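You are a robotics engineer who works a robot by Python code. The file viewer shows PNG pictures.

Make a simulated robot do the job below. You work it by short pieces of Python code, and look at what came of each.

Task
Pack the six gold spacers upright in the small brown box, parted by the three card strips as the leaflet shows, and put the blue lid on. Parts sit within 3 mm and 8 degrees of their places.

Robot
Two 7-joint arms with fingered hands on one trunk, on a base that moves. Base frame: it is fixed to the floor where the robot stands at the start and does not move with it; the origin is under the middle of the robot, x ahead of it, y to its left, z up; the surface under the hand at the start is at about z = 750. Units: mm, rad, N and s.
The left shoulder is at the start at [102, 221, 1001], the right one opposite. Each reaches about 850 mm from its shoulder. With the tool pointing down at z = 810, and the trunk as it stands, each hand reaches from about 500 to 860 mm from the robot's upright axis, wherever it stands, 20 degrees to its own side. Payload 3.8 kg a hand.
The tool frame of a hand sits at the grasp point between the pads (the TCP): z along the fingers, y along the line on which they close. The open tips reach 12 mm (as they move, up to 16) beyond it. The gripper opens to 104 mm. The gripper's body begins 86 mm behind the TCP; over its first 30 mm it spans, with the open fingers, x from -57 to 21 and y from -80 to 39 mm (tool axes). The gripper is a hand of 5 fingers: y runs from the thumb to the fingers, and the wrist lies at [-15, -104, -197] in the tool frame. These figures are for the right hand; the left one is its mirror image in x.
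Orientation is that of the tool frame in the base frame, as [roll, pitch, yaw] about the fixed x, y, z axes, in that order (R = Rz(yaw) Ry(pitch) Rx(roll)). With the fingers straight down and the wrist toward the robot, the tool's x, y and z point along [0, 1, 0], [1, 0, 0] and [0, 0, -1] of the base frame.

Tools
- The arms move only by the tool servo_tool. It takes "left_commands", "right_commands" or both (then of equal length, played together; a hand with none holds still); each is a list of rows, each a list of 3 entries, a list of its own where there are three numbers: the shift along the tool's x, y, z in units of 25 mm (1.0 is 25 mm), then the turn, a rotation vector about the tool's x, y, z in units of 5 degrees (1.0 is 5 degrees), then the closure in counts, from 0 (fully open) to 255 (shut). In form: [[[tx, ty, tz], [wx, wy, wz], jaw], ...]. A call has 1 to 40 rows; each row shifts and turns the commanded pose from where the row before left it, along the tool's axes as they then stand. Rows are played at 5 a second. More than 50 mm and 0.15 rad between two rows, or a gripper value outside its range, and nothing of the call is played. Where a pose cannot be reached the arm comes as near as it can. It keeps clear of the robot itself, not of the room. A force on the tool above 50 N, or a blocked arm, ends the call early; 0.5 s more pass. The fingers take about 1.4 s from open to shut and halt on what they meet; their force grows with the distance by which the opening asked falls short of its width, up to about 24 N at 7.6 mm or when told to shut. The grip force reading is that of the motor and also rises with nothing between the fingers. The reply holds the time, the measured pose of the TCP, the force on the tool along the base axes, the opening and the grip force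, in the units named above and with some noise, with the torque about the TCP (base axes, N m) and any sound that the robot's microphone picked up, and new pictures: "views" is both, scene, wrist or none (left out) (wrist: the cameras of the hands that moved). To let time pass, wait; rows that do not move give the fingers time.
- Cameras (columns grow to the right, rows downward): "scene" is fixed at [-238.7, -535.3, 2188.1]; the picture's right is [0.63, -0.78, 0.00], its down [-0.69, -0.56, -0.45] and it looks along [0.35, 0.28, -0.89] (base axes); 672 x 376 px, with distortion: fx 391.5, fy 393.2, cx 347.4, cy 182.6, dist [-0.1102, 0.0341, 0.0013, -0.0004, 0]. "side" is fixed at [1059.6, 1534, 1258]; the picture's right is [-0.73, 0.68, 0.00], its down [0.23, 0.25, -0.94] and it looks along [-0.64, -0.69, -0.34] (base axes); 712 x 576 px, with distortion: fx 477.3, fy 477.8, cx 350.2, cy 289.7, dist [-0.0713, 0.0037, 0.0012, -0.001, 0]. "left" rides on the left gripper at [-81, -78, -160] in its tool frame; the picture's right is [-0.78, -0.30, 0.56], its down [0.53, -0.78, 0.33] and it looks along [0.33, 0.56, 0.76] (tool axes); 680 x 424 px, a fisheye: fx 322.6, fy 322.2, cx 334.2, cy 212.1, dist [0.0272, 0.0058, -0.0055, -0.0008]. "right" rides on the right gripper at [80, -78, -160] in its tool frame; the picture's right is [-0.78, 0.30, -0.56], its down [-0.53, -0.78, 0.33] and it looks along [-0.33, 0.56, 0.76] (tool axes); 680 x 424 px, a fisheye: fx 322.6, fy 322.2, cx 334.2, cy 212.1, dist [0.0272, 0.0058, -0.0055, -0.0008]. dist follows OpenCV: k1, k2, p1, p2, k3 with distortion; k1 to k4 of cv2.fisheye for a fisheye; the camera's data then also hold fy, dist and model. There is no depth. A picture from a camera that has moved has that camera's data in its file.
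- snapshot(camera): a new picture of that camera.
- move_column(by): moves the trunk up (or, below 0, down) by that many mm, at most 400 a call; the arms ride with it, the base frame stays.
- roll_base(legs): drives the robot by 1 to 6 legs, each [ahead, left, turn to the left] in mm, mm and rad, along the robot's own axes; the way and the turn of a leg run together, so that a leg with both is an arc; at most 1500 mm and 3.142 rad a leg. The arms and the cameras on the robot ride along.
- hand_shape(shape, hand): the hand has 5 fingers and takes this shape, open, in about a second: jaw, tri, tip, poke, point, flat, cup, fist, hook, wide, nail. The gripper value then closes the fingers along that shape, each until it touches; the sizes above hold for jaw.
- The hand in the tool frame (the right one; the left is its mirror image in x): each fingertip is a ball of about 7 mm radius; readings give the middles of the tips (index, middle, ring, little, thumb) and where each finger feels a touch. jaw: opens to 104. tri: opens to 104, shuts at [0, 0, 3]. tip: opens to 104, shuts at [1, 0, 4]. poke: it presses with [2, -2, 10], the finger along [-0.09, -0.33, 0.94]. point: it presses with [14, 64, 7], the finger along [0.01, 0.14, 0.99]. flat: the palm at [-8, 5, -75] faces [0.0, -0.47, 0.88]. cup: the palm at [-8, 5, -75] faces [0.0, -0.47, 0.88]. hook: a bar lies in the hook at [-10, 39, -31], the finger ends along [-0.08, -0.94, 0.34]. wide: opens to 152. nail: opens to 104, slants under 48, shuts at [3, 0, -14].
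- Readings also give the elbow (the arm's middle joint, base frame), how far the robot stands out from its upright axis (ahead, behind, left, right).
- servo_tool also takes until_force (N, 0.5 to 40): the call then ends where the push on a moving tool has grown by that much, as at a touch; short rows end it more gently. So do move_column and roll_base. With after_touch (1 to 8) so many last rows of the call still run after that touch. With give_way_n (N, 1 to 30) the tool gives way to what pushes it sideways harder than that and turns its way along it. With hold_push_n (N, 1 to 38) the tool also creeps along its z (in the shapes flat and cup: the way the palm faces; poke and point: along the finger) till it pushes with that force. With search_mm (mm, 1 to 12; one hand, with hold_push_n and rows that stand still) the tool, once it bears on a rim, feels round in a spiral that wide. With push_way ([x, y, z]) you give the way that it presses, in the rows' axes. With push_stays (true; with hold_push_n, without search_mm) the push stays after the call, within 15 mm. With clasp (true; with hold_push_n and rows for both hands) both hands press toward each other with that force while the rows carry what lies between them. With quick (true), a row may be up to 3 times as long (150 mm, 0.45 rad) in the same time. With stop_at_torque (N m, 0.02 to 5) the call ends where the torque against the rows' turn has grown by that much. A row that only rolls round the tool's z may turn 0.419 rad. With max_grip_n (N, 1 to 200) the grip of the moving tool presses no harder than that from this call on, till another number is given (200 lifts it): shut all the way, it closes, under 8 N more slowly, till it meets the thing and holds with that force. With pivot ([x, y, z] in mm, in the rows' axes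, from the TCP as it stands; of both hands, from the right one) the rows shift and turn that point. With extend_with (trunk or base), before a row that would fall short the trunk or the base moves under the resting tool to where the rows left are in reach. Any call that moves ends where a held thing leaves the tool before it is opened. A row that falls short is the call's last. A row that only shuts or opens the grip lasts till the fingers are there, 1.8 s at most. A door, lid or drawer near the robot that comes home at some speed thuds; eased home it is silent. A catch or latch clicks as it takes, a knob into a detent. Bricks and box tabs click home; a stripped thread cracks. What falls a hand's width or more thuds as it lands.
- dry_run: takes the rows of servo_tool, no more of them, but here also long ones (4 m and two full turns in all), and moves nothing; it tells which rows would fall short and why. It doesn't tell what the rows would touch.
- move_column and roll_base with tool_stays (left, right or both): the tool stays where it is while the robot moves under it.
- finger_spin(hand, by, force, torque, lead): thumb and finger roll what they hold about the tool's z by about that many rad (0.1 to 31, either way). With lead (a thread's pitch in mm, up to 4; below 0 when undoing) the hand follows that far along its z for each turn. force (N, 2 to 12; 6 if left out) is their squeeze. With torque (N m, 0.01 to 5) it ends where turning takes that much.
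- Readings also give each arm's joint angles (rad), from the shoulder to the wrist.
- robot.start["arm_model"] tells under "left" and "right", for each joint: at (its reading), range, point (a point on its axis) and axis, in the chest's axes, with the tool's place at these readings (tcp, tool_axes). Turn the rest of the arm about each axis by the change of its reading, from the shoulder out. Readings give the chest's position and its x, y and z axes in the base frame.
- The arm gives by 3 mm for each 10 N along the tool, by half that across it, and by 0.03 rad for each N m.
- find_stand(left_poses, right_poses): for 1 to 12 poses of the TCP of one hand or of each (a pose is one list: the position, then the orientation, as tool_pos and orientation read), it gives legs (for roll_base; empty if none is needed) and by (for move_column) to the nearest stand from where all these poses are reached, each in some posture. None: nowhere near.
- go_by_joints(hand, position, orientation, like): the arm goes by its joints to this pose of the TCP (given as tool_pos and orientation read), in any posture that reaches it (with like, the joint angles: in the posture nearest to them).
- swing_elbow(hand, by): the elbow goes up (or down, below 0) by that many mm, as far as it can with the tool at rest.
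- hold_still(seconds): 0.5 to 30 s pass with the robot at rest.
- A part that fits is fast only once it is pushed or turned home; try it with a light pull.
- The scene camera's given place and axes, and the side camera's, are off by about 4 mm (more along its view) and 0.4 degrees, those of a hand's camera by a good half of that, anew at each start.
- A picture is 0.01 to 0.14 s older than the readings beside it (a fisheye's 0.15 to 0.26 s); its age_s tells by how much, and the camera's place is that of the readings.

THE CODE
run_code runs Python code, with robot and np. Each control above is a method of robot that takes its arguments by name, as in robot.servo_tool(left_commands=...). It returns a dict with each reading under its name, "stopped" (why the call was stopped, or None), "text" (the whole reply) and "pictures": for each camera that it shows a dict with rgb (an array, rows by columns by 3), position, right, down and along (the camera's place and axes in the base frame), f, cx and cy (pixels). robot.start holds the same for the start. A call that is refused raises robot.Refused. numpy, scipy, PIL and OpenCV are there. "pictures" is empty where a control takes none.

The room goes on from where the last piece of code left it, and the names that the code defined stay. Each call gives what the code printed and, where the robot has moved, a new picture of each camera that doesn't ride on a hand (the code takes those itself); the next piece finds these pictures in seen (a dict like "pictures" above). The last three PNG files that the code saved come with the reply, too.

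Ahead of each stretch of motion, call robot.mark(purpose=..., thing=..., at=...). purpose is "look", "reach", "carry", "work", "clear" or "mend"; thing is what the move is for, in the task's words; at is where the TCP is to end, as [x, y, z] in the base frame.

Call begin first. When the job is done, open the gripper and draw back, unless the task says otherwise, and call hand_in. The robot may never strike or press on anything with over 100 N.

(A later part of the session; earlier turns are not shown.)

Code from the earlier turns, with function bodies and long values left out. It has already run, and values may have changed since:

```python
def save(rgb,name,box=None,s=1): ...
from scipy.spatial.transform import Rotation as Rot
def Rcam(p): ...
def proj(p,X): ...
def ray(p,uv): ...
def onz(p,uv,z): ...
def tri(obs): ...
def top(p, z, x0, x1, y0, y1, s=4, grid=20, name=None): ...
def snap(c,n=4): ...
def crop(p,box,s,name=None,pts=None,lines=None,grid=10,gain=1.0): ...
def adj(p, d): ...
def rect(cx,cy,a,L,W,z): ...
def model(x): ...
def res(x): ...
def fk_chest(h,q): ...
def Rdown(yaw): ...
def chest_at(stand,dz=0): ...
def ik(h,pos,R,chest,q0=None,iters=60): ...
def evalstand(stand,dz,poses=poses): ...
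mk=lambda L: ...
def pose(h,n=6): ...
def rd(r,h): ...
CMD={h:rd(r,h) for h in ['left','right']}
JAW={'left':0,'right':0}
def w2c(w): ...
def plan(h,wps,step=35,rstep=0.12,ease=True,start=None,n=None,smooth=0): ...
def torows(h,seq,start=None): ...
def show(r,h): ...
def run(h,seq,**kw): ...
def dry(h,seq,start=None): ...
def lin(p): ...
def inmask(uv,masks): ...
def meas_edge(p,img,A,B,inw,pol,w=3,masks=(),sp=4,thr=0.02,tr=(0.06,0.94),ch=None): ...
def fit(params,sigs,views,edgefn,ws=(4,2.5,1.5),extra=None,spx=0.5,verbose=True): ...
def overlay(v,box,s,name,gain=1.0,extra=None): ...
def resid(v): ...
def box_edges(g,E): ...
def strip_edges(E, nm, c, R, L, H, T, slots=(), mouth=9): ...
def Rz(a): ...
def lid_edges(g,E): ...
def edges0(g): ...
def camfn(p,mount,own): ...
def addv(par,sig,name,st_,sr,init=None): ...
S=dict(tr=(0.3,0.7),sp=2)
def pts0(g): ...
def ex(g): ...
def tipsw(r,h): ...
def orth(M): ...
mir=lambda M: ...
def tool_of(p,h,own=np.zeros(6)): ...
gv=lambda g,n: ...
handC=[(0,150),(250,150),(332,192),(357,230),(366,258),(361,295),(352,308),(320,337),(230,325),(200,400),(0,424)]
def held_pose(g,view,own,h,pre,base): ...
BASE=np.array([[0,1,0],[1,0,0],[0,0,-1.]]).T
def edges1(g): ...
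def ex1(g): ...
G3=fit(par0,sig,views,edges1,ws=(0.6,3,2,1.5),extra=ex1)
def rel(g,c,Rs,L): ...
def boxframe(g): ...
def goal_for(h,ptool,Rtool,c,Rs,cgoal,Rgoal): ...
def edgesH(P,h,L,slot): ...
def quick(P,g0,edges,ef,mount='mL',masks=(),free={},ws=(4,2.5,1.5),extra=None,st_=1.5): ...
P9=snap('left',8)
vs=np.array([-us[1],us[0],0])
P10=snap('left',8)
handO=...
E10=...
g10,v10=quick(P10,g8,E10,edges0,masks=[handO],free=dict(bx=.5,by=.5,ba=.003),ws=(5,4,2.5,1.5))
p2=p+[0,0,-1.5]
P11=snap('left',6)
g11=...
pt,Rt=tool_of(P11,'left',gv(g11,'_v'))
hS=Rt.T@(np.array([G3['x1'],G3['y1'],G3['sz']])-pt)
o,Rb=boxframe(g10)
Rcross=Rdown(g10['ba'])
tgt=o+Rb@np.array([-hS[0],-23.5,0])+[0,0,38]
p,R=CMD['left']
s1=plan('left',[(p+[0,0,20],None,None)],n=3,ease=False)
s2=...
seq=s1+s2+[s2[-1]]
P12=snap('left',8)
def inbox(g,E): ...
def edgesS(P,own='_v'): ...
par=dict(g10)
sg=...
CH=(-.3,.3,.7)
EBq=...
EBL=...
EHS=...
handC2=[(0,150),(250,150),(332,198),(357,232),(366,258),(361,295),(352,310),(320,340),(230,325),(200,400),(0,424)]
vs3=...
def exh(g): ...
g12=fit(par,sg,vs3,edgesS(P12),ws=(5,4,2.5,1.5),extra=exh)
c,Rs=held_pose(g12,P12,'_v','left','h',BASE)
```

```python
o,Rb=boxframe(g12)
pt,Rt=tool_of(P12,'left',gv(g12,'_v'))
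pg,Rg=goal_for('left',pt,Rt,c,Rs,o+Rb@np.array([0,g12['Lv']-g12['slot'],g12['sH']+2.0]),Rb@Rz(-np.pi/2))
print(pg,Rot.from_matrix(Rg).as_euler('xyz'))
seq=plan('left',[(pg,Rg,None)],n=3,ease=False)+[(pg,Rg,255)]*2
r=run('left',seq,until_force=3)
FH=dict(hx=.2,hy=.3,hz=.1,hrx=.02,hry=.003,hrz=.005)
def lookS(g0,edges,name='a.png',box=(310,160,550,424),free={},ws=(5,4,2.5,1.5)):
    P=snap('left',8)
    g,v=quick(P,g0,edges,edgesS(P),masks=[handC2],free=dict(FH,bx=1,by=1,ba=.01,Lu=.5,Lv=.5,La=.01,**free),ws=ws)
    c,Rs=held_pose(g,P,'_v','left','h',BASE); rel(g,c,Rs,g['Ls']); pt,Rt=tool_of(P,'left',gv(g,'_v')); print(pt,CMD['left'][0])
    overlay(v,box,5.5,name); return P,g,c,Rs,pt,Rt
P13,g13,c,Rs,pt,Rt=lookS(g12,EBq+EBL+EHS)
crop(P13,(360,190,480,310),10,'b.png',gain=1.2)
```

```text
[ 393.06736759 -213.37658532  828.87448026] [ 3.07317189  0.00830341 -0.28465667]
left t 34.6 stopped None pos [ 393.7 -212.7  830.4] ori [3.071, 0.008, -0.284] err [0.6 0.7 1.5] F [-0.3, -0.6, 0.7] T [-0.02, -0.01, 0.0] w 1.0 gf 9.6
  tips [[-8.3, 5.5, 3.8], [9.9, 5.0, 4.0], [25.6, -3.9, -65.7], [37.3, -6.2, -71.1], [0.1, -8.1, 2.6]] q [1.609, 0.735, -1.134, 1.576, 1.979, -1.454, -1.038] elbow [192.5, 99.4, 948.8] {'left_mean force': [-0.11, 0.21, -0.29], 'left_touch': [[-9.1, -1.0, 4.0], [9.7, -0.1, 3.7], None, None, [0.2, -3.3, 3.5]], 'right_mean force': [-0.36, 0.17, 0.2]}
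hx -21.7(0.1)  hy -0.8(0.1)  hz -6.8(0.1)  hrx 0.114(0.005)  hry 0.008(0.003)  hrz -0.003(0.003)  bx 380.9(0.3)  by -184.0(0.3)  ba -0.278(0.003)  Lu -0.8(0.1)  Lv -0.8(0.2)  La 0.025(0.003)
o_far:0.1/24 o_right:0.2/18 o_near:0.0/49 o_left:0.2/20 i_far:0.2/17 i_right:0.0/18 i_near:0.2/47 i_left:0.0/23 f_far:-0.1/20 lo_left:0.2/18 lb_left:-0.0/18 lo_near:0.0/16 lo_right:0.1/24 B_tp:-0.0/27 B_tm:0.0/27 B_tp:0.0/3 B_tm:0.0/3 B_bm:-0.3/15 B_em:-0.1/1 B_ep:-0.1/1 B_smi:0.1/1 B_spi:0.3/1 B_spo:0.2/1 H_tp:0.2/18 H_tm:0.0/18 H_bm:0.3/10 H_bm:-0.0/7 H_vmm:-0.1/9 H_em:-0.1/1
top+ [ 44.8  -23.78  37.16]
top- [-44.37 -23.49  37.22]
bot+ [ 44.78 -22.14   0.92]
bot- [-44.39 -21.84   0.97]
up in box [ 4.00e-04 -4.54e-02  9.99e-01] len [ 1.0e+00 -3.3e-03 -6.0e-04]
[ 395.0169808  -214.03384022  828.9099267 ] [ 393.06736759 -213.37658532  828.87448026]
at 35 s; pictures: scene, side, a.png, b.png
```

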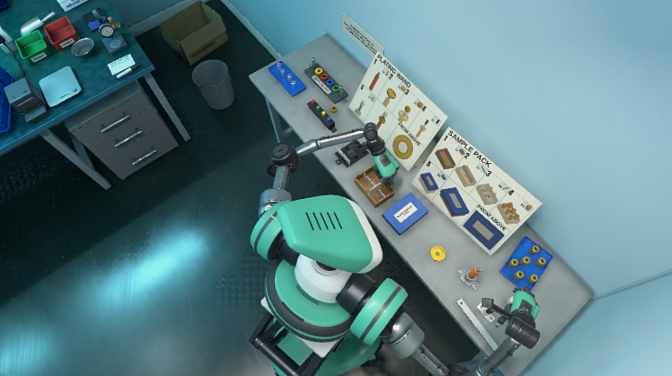

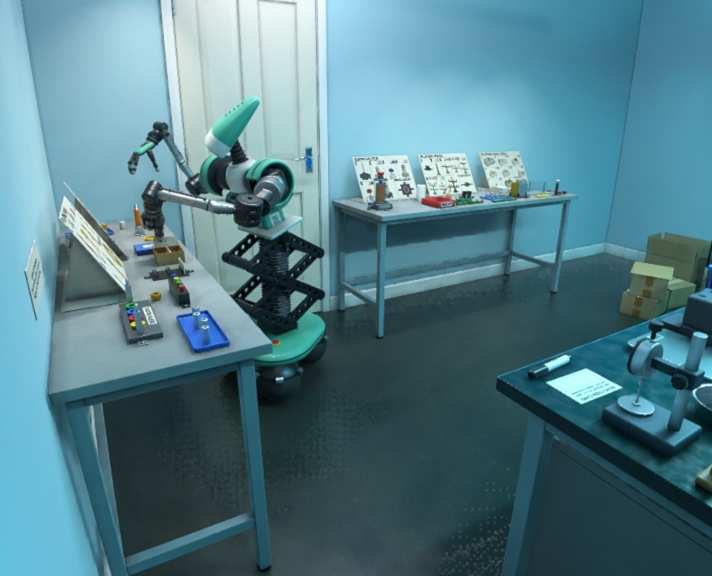

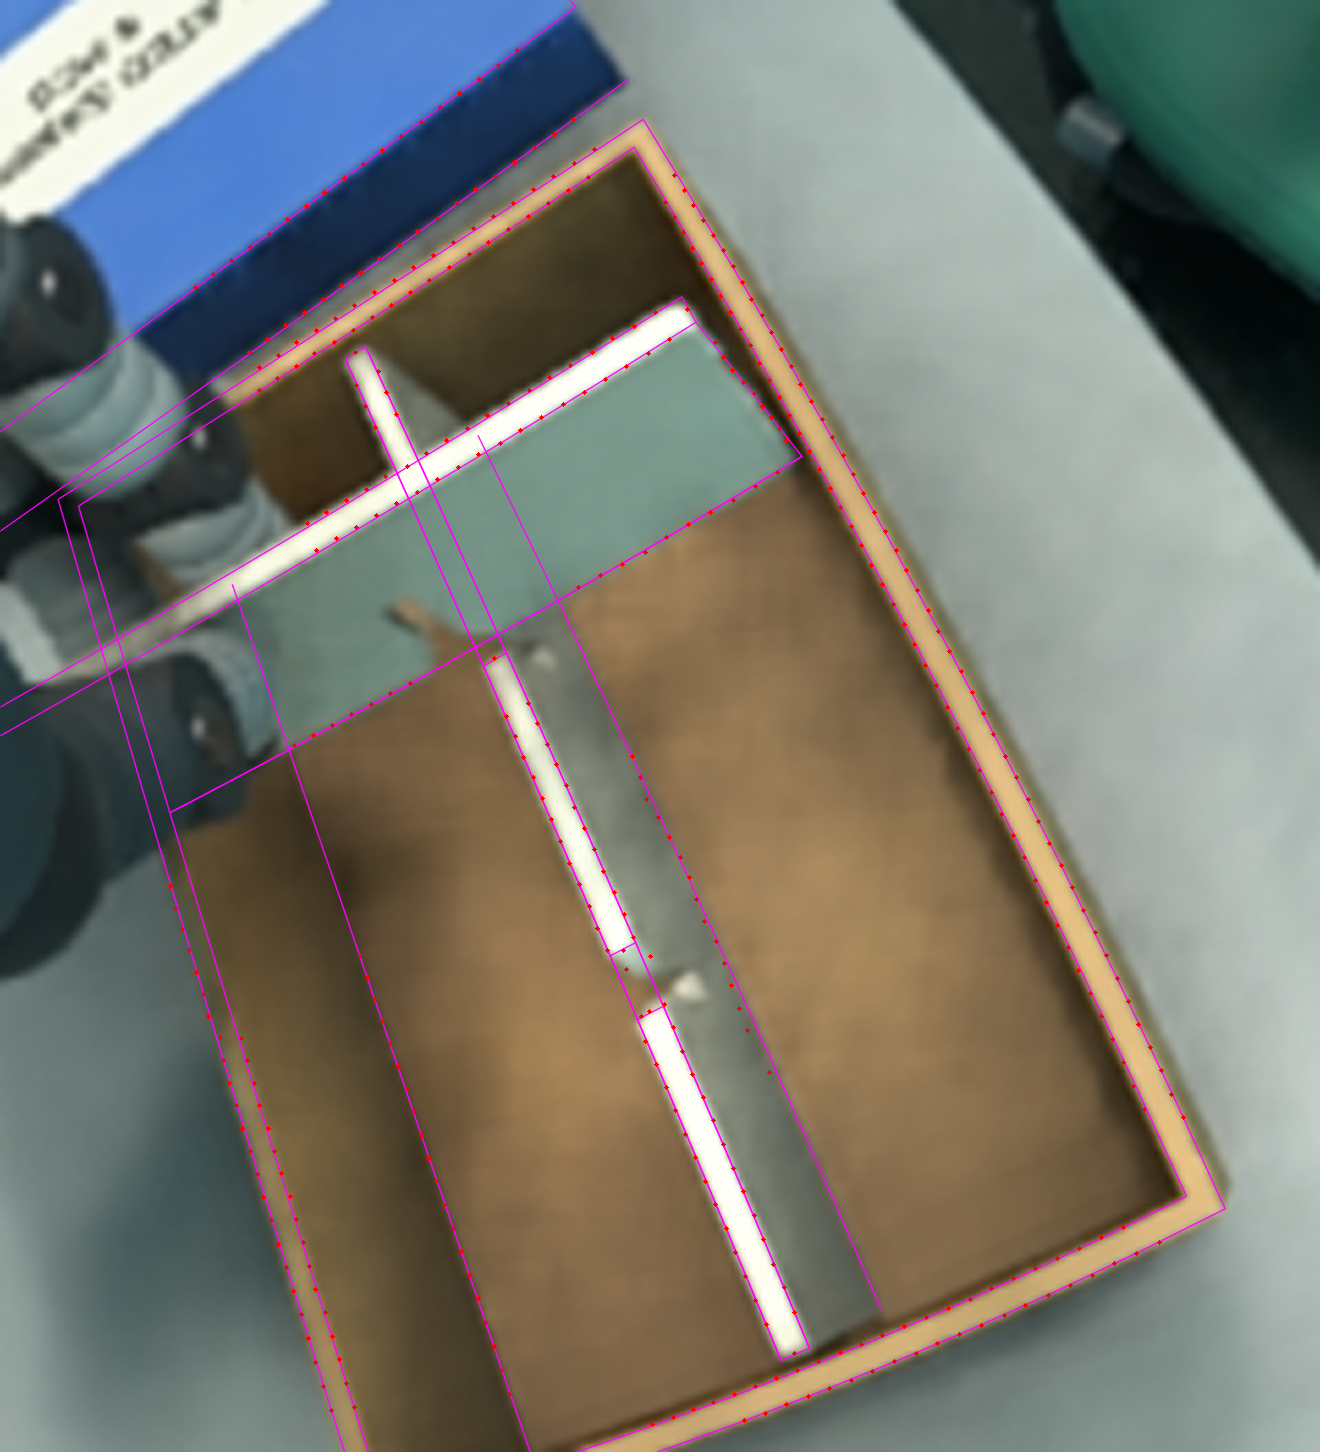

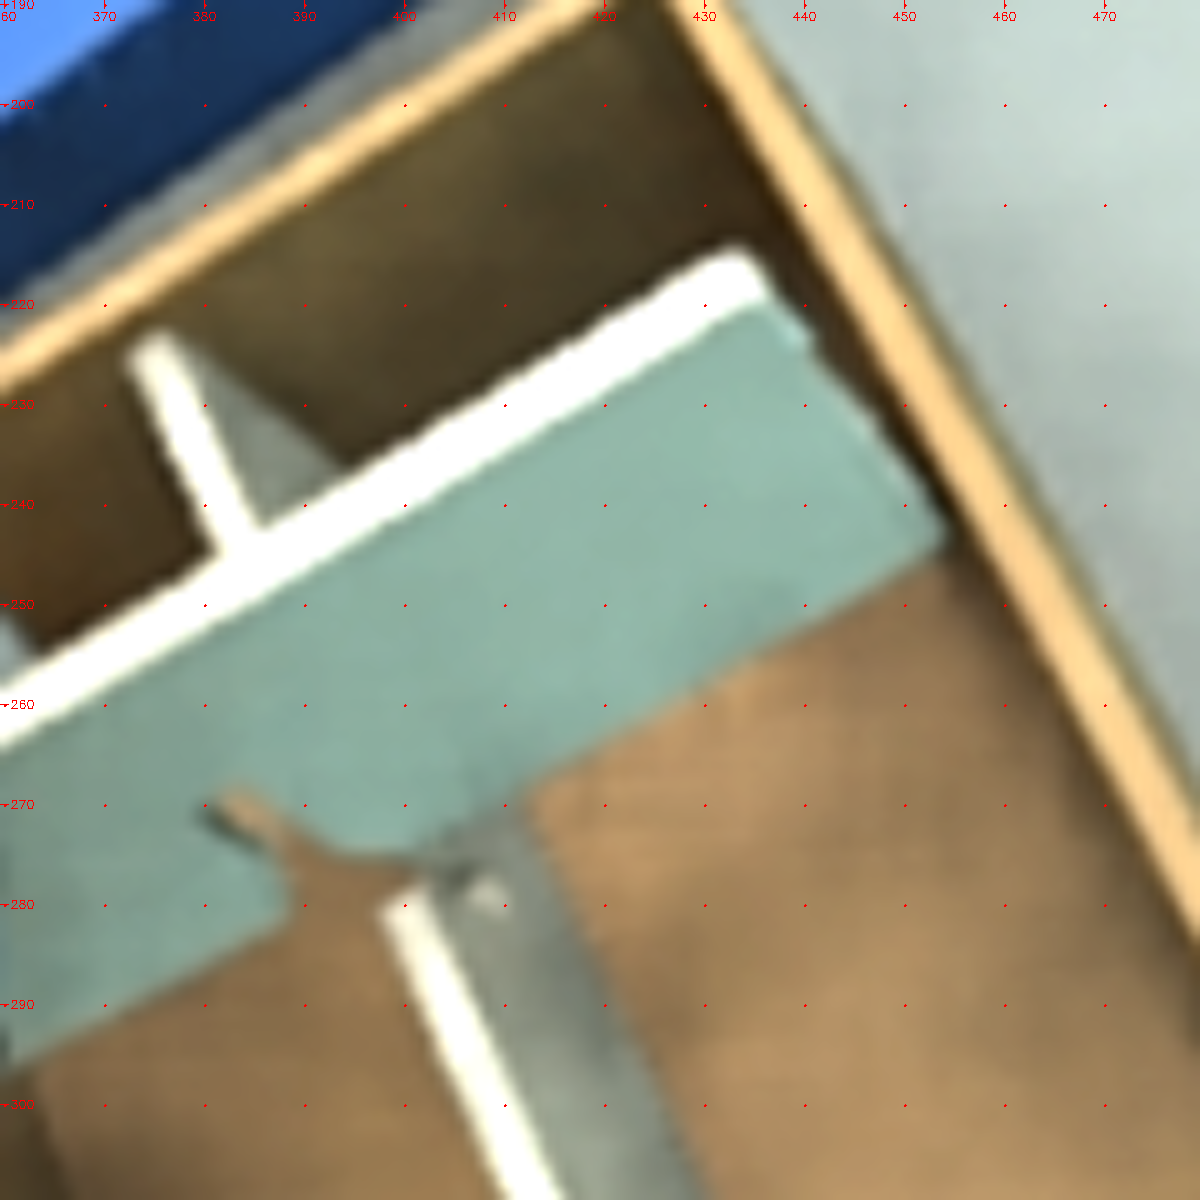

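```python
o,Rb=boxframe(g13)
pg,Rg=goal_for('left',pt,Rt,c,Rs,o+Rb@np.array([0,g13['Lv']-g13['slot'],g13['sH']+0.9]),Rb@Rz(-np.pi/2))
print(pg-CMD['left'][0],Rot.from_matrix(Rg).as_euler('xyz'))
seq=[(pg+[0,0,-z],Rg,255) for z in [1,3,6,10,14,17,19,19,19]]
r=run('left',seq,until_force=2.5)
EHS2=[('H_tp',dict(tr=(0.02,0.62))),('H_tm',dict(tr=(0.02,0.62))),('H_bm',dict(tr=(0.08,0.33),pol=1,ch=CH)),('H_bm',dict(tr=(0.58,0.8),pol=1,ch=CH)),('H_em',S)]
P14,g14,c,Rs,pt,Rt=lookS(g13,EBq+EBL+EHS2)
crop(P14,(345,190,480,320),10,'b.png',gain=1.2)
```

```text
[-0.41100515 -0.69410425  0.06782585] [ 3.02780617  0.00754367 -0.2817128 ]
left t 36.6 stopped None pos [ 392.7 -214.   810. ] ori [3.025, 0.009, -0.283] err [0.  0.1 0.1] F [0.6, 0.0, 0.3] T [0.02, 0.03, 0.0] w 1.0 gf 10.1
  tips [[-8.3, 5.5, 3.8], [9.9, 5.0, 4.0], [25.6, -3.9, -65.7], [37.3, -6.2, -71.1], [0.1, -8.1, 2.6]] q [1.548, 0.747, -1.122, 1.578, 1.991, -1.417, -1.084] elbow [189.2, 100.9, 937.3] {'left_mean force': [0.22, -0.39, -0.23], 'left_touch': [[-8.7, -0.2, 4.5], [8.5, -0.4, 3.8], None, None, [-0.3, -3.1, 3.0]], 'right_mean force': [-0.03, -0.12, 0.03]}
hx -21.7(0.2)  hy -0.8(0.1)  hz -6.8(0.1)  hrx 0.112(0.007)  hry 0.008(0.003)  hrz -0.002(0.004)  bx 382.0(0.3)  by -184.2(0.3)  ba -0.267(0.003)  Lu -1.6(0.1)  Lv -0.5(0.3)  La 0.012(0.003)
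o_far:0.0/19 o_right:0.2/17 o_near:-0.4/18 o_left:-0.0/16 i_far:0.0/11 i_right:0.3/16 i_near:0.4/1 f_far:-0.6/17 lo_left:0.2/17 lb_left:-0.2/17 lo_near:0.1/16 lo_right:0.6/24 B_tp:0.1/28 B_tm:-0.0/28 B_tp:0.1/4 B_tm:0.2/4 B_bm:0.4/18 B_em:0.3/1 B_smi:-0.5/1 B_spi:1.7/1 H_tp:0.0/18 H_tm:0.0/18 H_bm:-1.1/2 H_bm:0.1/6 H_em:-0.2/1
top+ [ 41.49 -23.6   20.98]
top- [-47.68 -22.32  21.05]
bot+ [ 41.46 -23.66 -15.3 ]
bot- [-47.7  -22.38 -15.23]
up in box [8.0e-04 1.7e-03 1.0e+00] len [ 9.999e-01 -1.440e-02 -7.000e-04]
[ 393.27276848 -213.09900272  812.79898774] [ 392.65636244 -214.07068957  809.94230611]
at 37 s; pictures: scene, side, a.png, b.png
```

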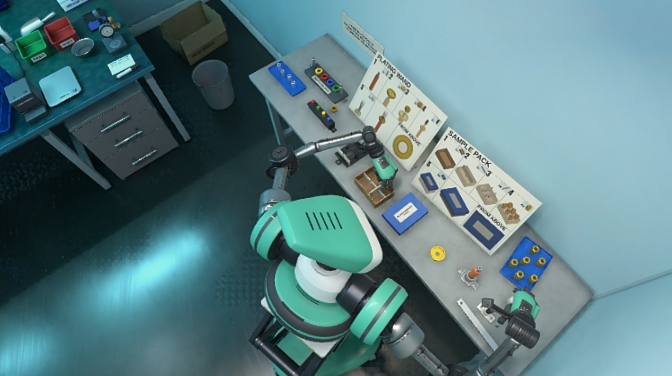

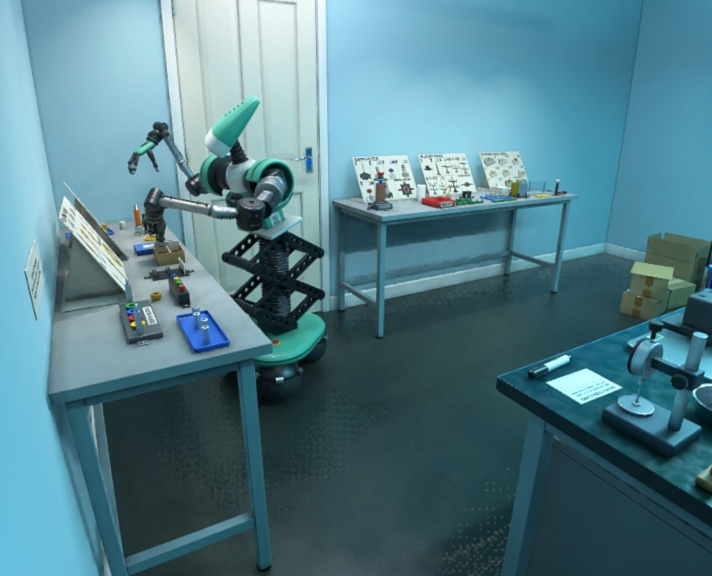

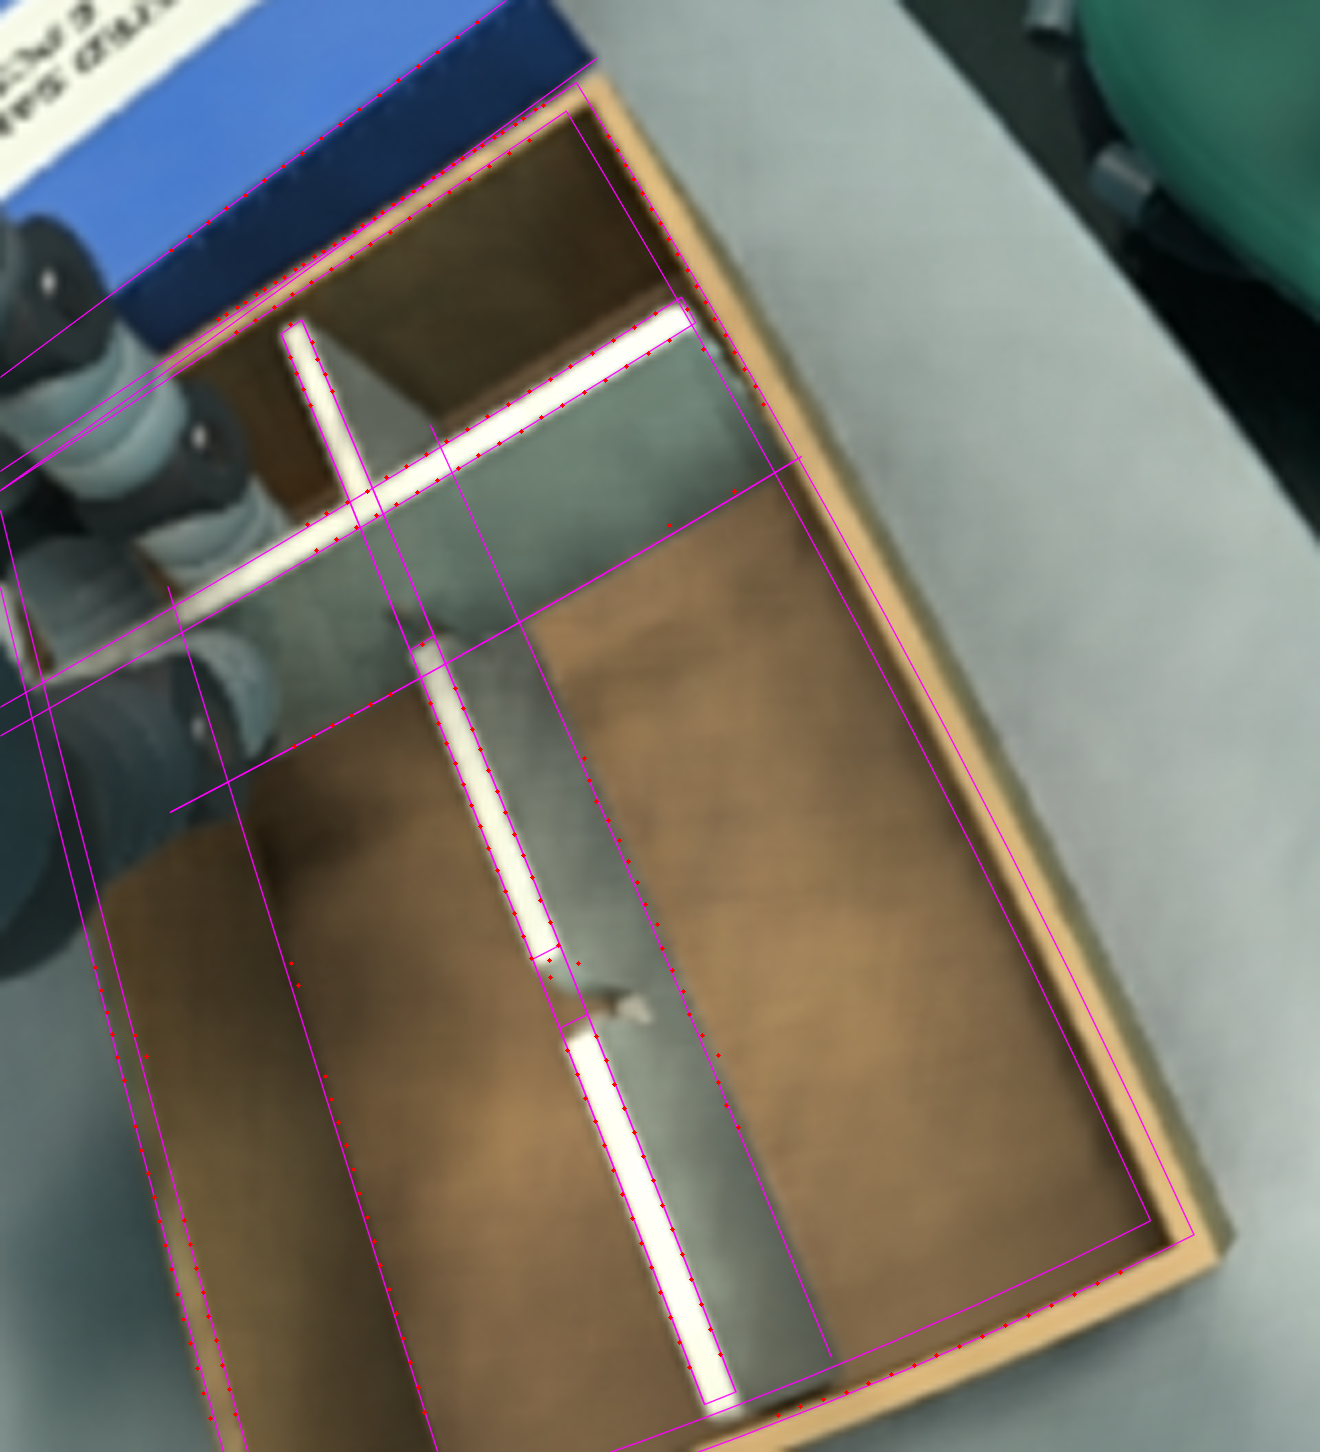

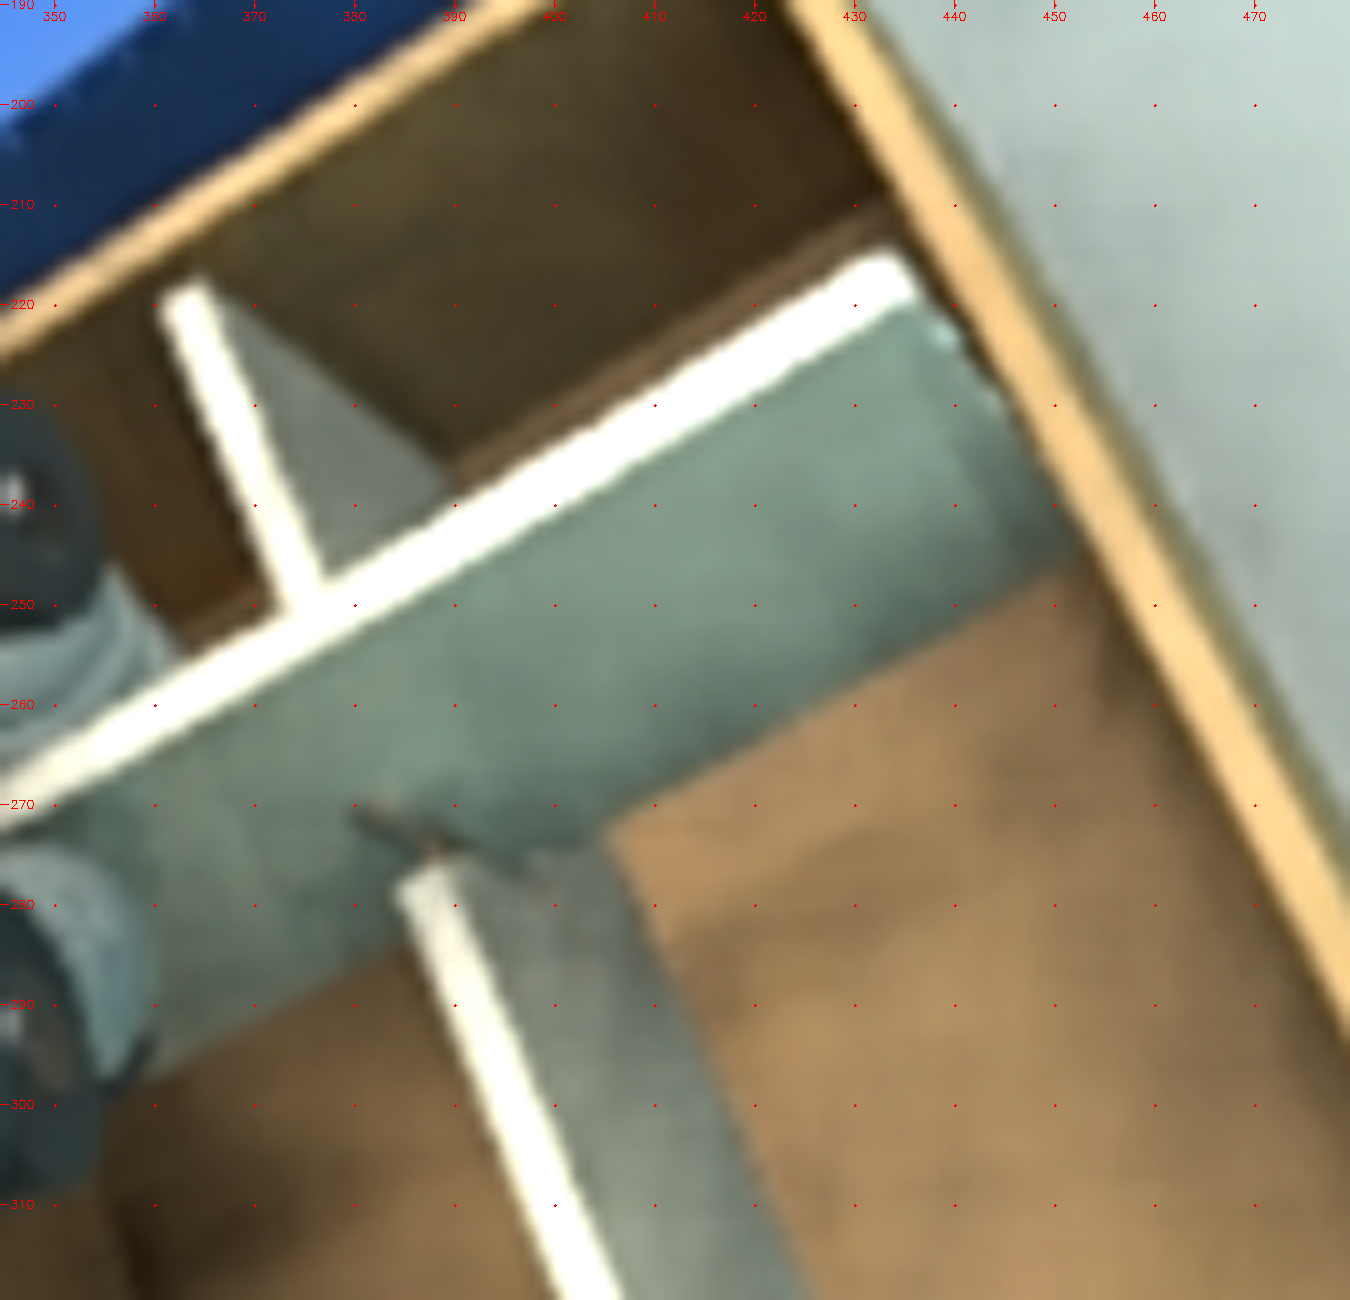

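```python
RIM=dict(pol=1,ch=(.8,.1,-.6))
def rimify(L): return [((e,RIM) if isinstance(e,str) and e[:2] in('o_','i_') else e) for e in L]
EBq=rimify(['o_far','o_right','o_near','o_left','i_far','i_right','i_near','i_left',('f_far',dict(tr=(0.05,0.55))),'lo_left','lo_near','lo_right'])
def lookS(g0,edges,name='a.png',box=(310,160,550,424),free={},ws=(6,4,2.5,1.5),P=None):
    P=P or snap('left',8)
    g,v=quick(P,g0,edges,edgesS(P),masks=[handC2],free=dict(dict(FH,bx=1,by=1,ba=.01,Lu=.5,Lv=.5,La=.01),**free),ws=ws)
    c,Rs=held_pose(g,P,'_v','left','h',BASE); rel(g,c,Rs,g['Ls']); pt,Rt=tool_of(P,'left',gv(g,'_v')); print(pt,CMD['left'][0],gv(g,'_v')[:3])
    overlay(v,box,5.5,name); return P,g,c,Rs,pt,Rt
P14,g14,c,Rs,pt,Rt=lookS(g13,EBq+EBL+EHS2,P=P14)
```

```text
hx -21.7(0.2)  hy -0.8(0.1)  hz -6.8(0.1)  hrx 0.112(0.007)  hry 0.008(0.003)  hrz -0.002(0.004)  bx 380.0(0.3)  by -184.0(0.3)  ba -0.281(0.003)  Lu -0.3(0.1)  Lv -1.0(0.2)  La 0.026(0.003)
o_far:0.2/18 o_right:0.7/18 o_near:0.1/53 o_left:0.1/14 i_far:0.3/5 i_right:0.1/17 i_near:0.2/51 i_left:-0.0/16 f_far:-0.1/18 lo_left:0.1/17 lo_near:-0.0/16 lo_right:-0.0/24 B_tp:-0.0/28 B_tm:-0.1/29 B_tp:0.1/4 B_tm:0.1/4 B_bm:0.1/18 B_em:-0.1/1 B_ep:-0.6/1 B_smi:0.1/1 B_spi:-0.1/1 B_spo:-0.7/1 H_tp:0.0/18 H_tm:0.0/18 H_bm:-1.1/2 H_bm:0.1/6 H_em:-0.2/1
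top+ [ 44.15 -25.4   18.13]
top- [-45.02 -25.34  18.22]
bot+ [ 44.11 -25.51 -18.15]
bot- [-45.06 -25.44 -18.06]
up in box [0.001  0.0028 1.    ] len [ 1.e+00 -7.e-04 -1.e-03]
[ 392.85605204 -215.82030137  809.95462443] [ 392.65636244 -214.07068957  809.94230611] [ 0.10828229 -3.10413377 -0.25182419]
at 37 s; pictures: a.png
```

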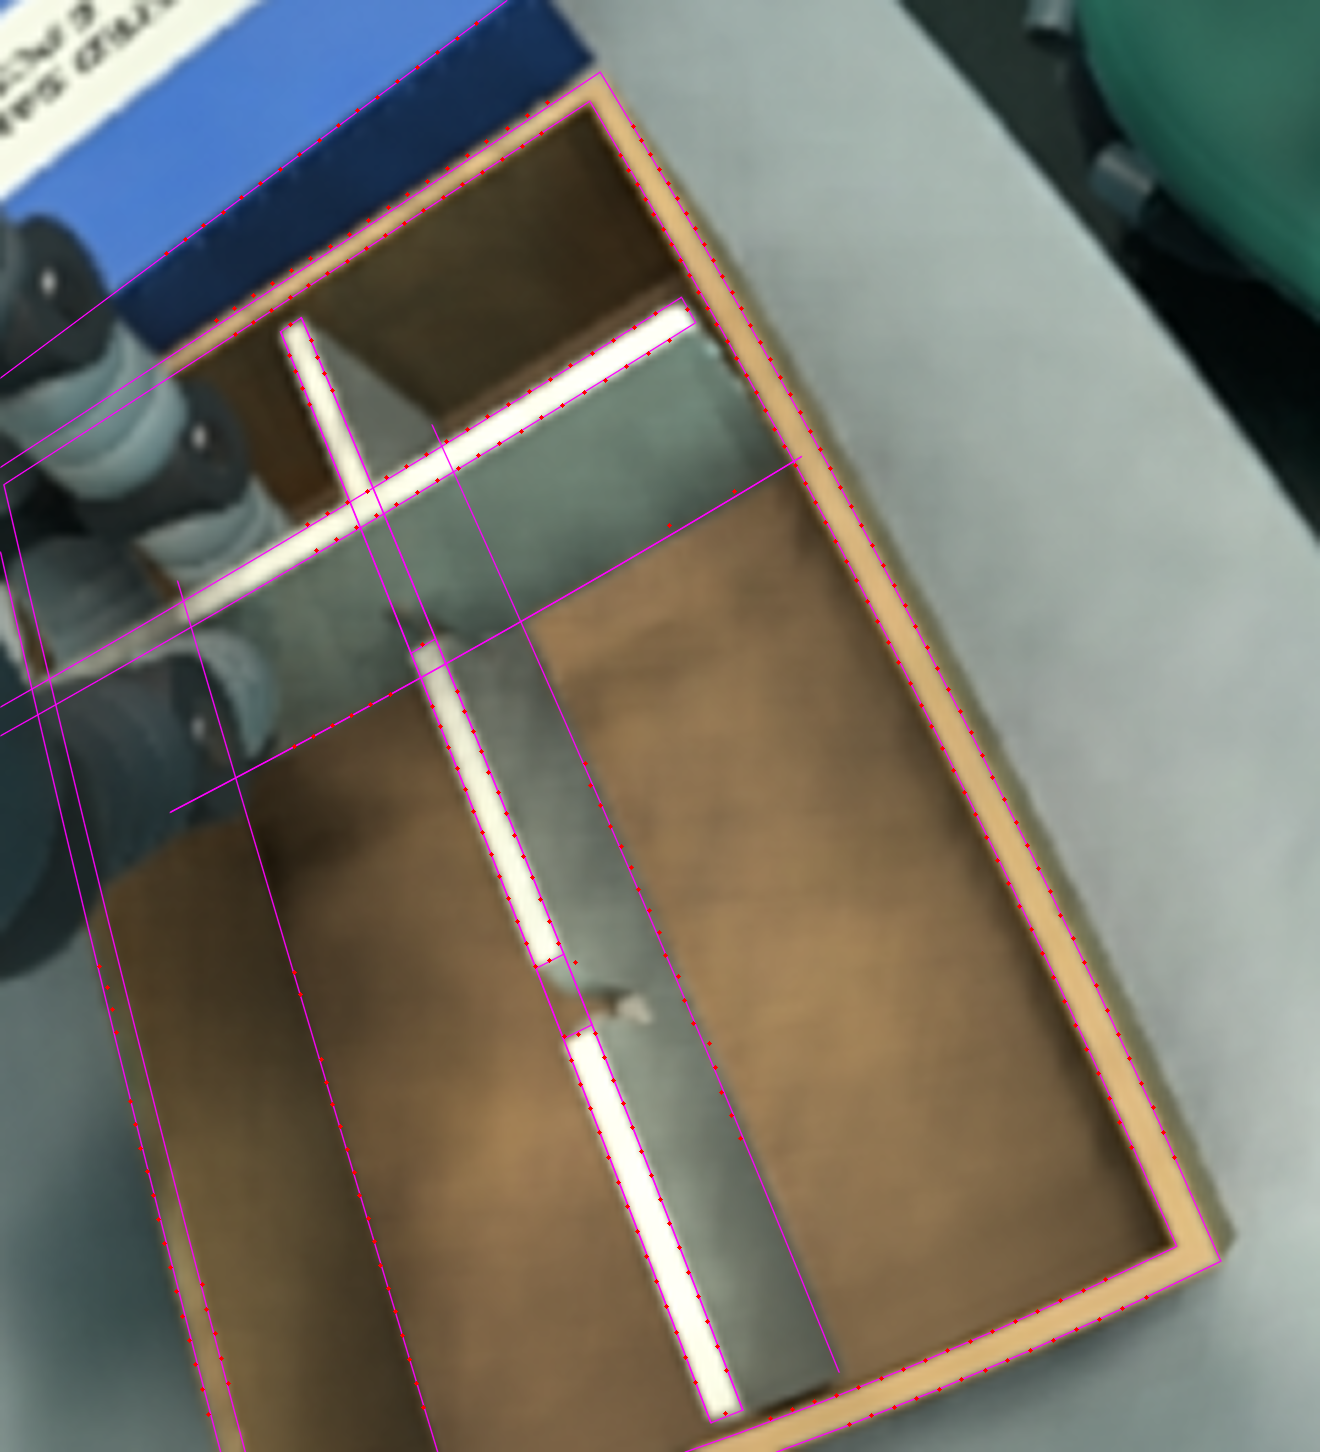

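```python
o,Rb=boxframe(g14); p,R=CMD['left']
pg=p+Rb@np.array([0.4,0.9,0])
zs=[1,3,5,7,9,11,13.5,16,18.5,20.5,21.7,22.6,23.4,24.2,25,25.8,26.6]
seq=[(pg+[0,0,-z],R,255) for z in zs]
def run_guard(h,seq,uf,**kw):
    import re
    p0=CMD[h]; r=run(h,seq,until_force=uf,**kw)
    if r['stopped']:
        m=re.search(r'row (\d+)',r['stopped']); k=int(m.group(1))-1
        pm,_=rd(r,h); CMD[h]=(np.array([seq[k][0][0],seq[k][0][1],pm[2]]),seq[k][1]); JAW[h]=seq[k][2]
    return r
r=run_guard('left',seq,2.2)
P15,g15,c,Rs,pt,Rt=lookS(g14,EBq+EBL+EHS2)
crop(P15,(320,190,480,320),9,'b.png',gain=1.2)
```

```text
left t 40.0 stopped stopped in row 14 (left hand): the force on the tool changed by as much as was asked; the commanded pose now lies on the row's line, as far along as the tool got pos [ 394.1 -214.4  789.1] ori [3.025, 0.009, -0.283] err [ 0.8 -1.1  5.8] F [-0.6, 0.7, 1.0] T [-0.01, 0.01, 0.02] w 1.0 gf 9.7
  tips [[-8.3, 5.5, 3.8], [9.9, 5.0, 4.0], [25.6, -3.9, -65.7], [37.3, -6.2, -71.1], [0.1, -8.1, 2.6]] q [1.508, 0.742, -1.129, 1.566, 1.969, -1.393, -1.117] elbow [186.4, 104.1, 927.1] {'left_touch': [[-8.8, -0.5, 3.7], [8.5, -0.4, 2.4], None, None, [-0.5, -2.9, 3.1]]}
t: 40.0
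left_tool_pos: [394.1, -214.4, 789.1]
left_orientation: [3.025, 0.009, -0.283]
left_ft_force: [-0.6, 0.7, 1.0]
left_ft_torque: [-0.01, 0.01, 0.02]
left_gripper_width: 1.0
left_grip_force: 9.7
left_shape: tri
left_fingertips: [[-8.3, 5.5, 3.8], [9.9, 5.0, 4.0], [25.6, -3.9, -65.7], [37.3, -6.2, -71.1], [0.1, -8.1, 2.6]]
left_touch: [[-8.8, -0.5, 3.7], [8.5, -0.4, 2.4], -, -, [-0.5, -2.9, 3.1]]
left_joint angles: [1.508, 0.742, -1.129, 1.566, 1.969, -1.393, -1.117]
left_elbow: [186.4, 104.1, 927.1]
right_tool_pos: [203.7, -796.2, 1020.5]
right_orientation: [-3.141, 0.0, 1.57]
right_ft_force: [-0.2, 0.2, 0.6]
right_ft_torque: [-0.02, -0.02, -0.02]
right_gripper_width: 103.6
right_grip_force: 0.1
right_shape: jaw
right_fingertips: [[5.3, 57.9, 2.8], [-11.2, 59.3, 4.4], [-28.5, 58.5, 0.0], [-43.4, 56.8, -18.8], [0.8, -58.9, 2.6]]
right_joint angles: [-0.005, 1.201, 1.396, 2.0, 1.538, -2.005, 0.072]
right_elbow: [-57.9, -801.9, 929.4]
left joints allow a turn about the tool's z of: [2.094, -4.189]
trunk travel left (down, up): [-102.0, 354.0]
robot x, y, heading: [-137.6, -296.2, -0.004]
stands out: [639.0, 362.0, 476.0, 560.0]
chest position: [-73.7, -296.5, 1016.7]
chest axes: [[0.9472, -0.0022, -0.3207], [0.0023, 1.0, 0.0001], [0.3207, -0.0008, 0.9472]]
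stopped in row 14 (left hand): the force on the tool changed by as much as was asked; the commanded pose now lies on the row's line, as far along as the tool got
hx -21.6(0.2)  hy -0.4(0.1)  hz -6.8(0.1)  hrx 0.112(0.020)  hry 0.008(0.003)  hrz -0.004(0.004)  bx 380.0(0.3)  by -184.9(0.3)  ba -0.280(0.002)  Lu 0.2(0.1)  Lv -1.0(0.2)  La 0.018(0.002)
o_far:0.2/15 o_right:0.6/18 o_near:0.1/59 o_left:0.1/13 i_far:0.3/4 i_right:0.0/17 i_near:0.2/56 i_left:0.0/16 f_far:-0.2/15 lo_left:0.1/18 lo_near:0.0/15 lo_right:-0.0/26 B_tp:-0.1/31 B_tm:-0.0/31 B_tp:0.1/4 B_tm:0.1/4 B_bm:-0.7/9 B_em:-0.0/1 B_smi:0.0/1 B_spi:-0.1/1 B_spo:-0.1/1 H_tp:0.1/18 H_tm:-0.1/18 H_em:-0.5/1
top+ [ 45.03 -24.77  -4.99]
top- [-44.14 -24.71  -4.79]
bot+ [ 44.95 -24.91 -41.27]
bot- [-44.22 -24.85 -41.07]
up in box [0.0023 0.0039 1.    ] len [ 1.0e+00 -6.0e-04 -2.3e-03]
[ 393.89050555 -215.96999116  786.79769926] [ 393.29042689 -213.31705685  789.1       ] [-0.41205063 -2.50295521 -0.50028287]
at 40 s; pictures: scene, side, a.png, b.png
```

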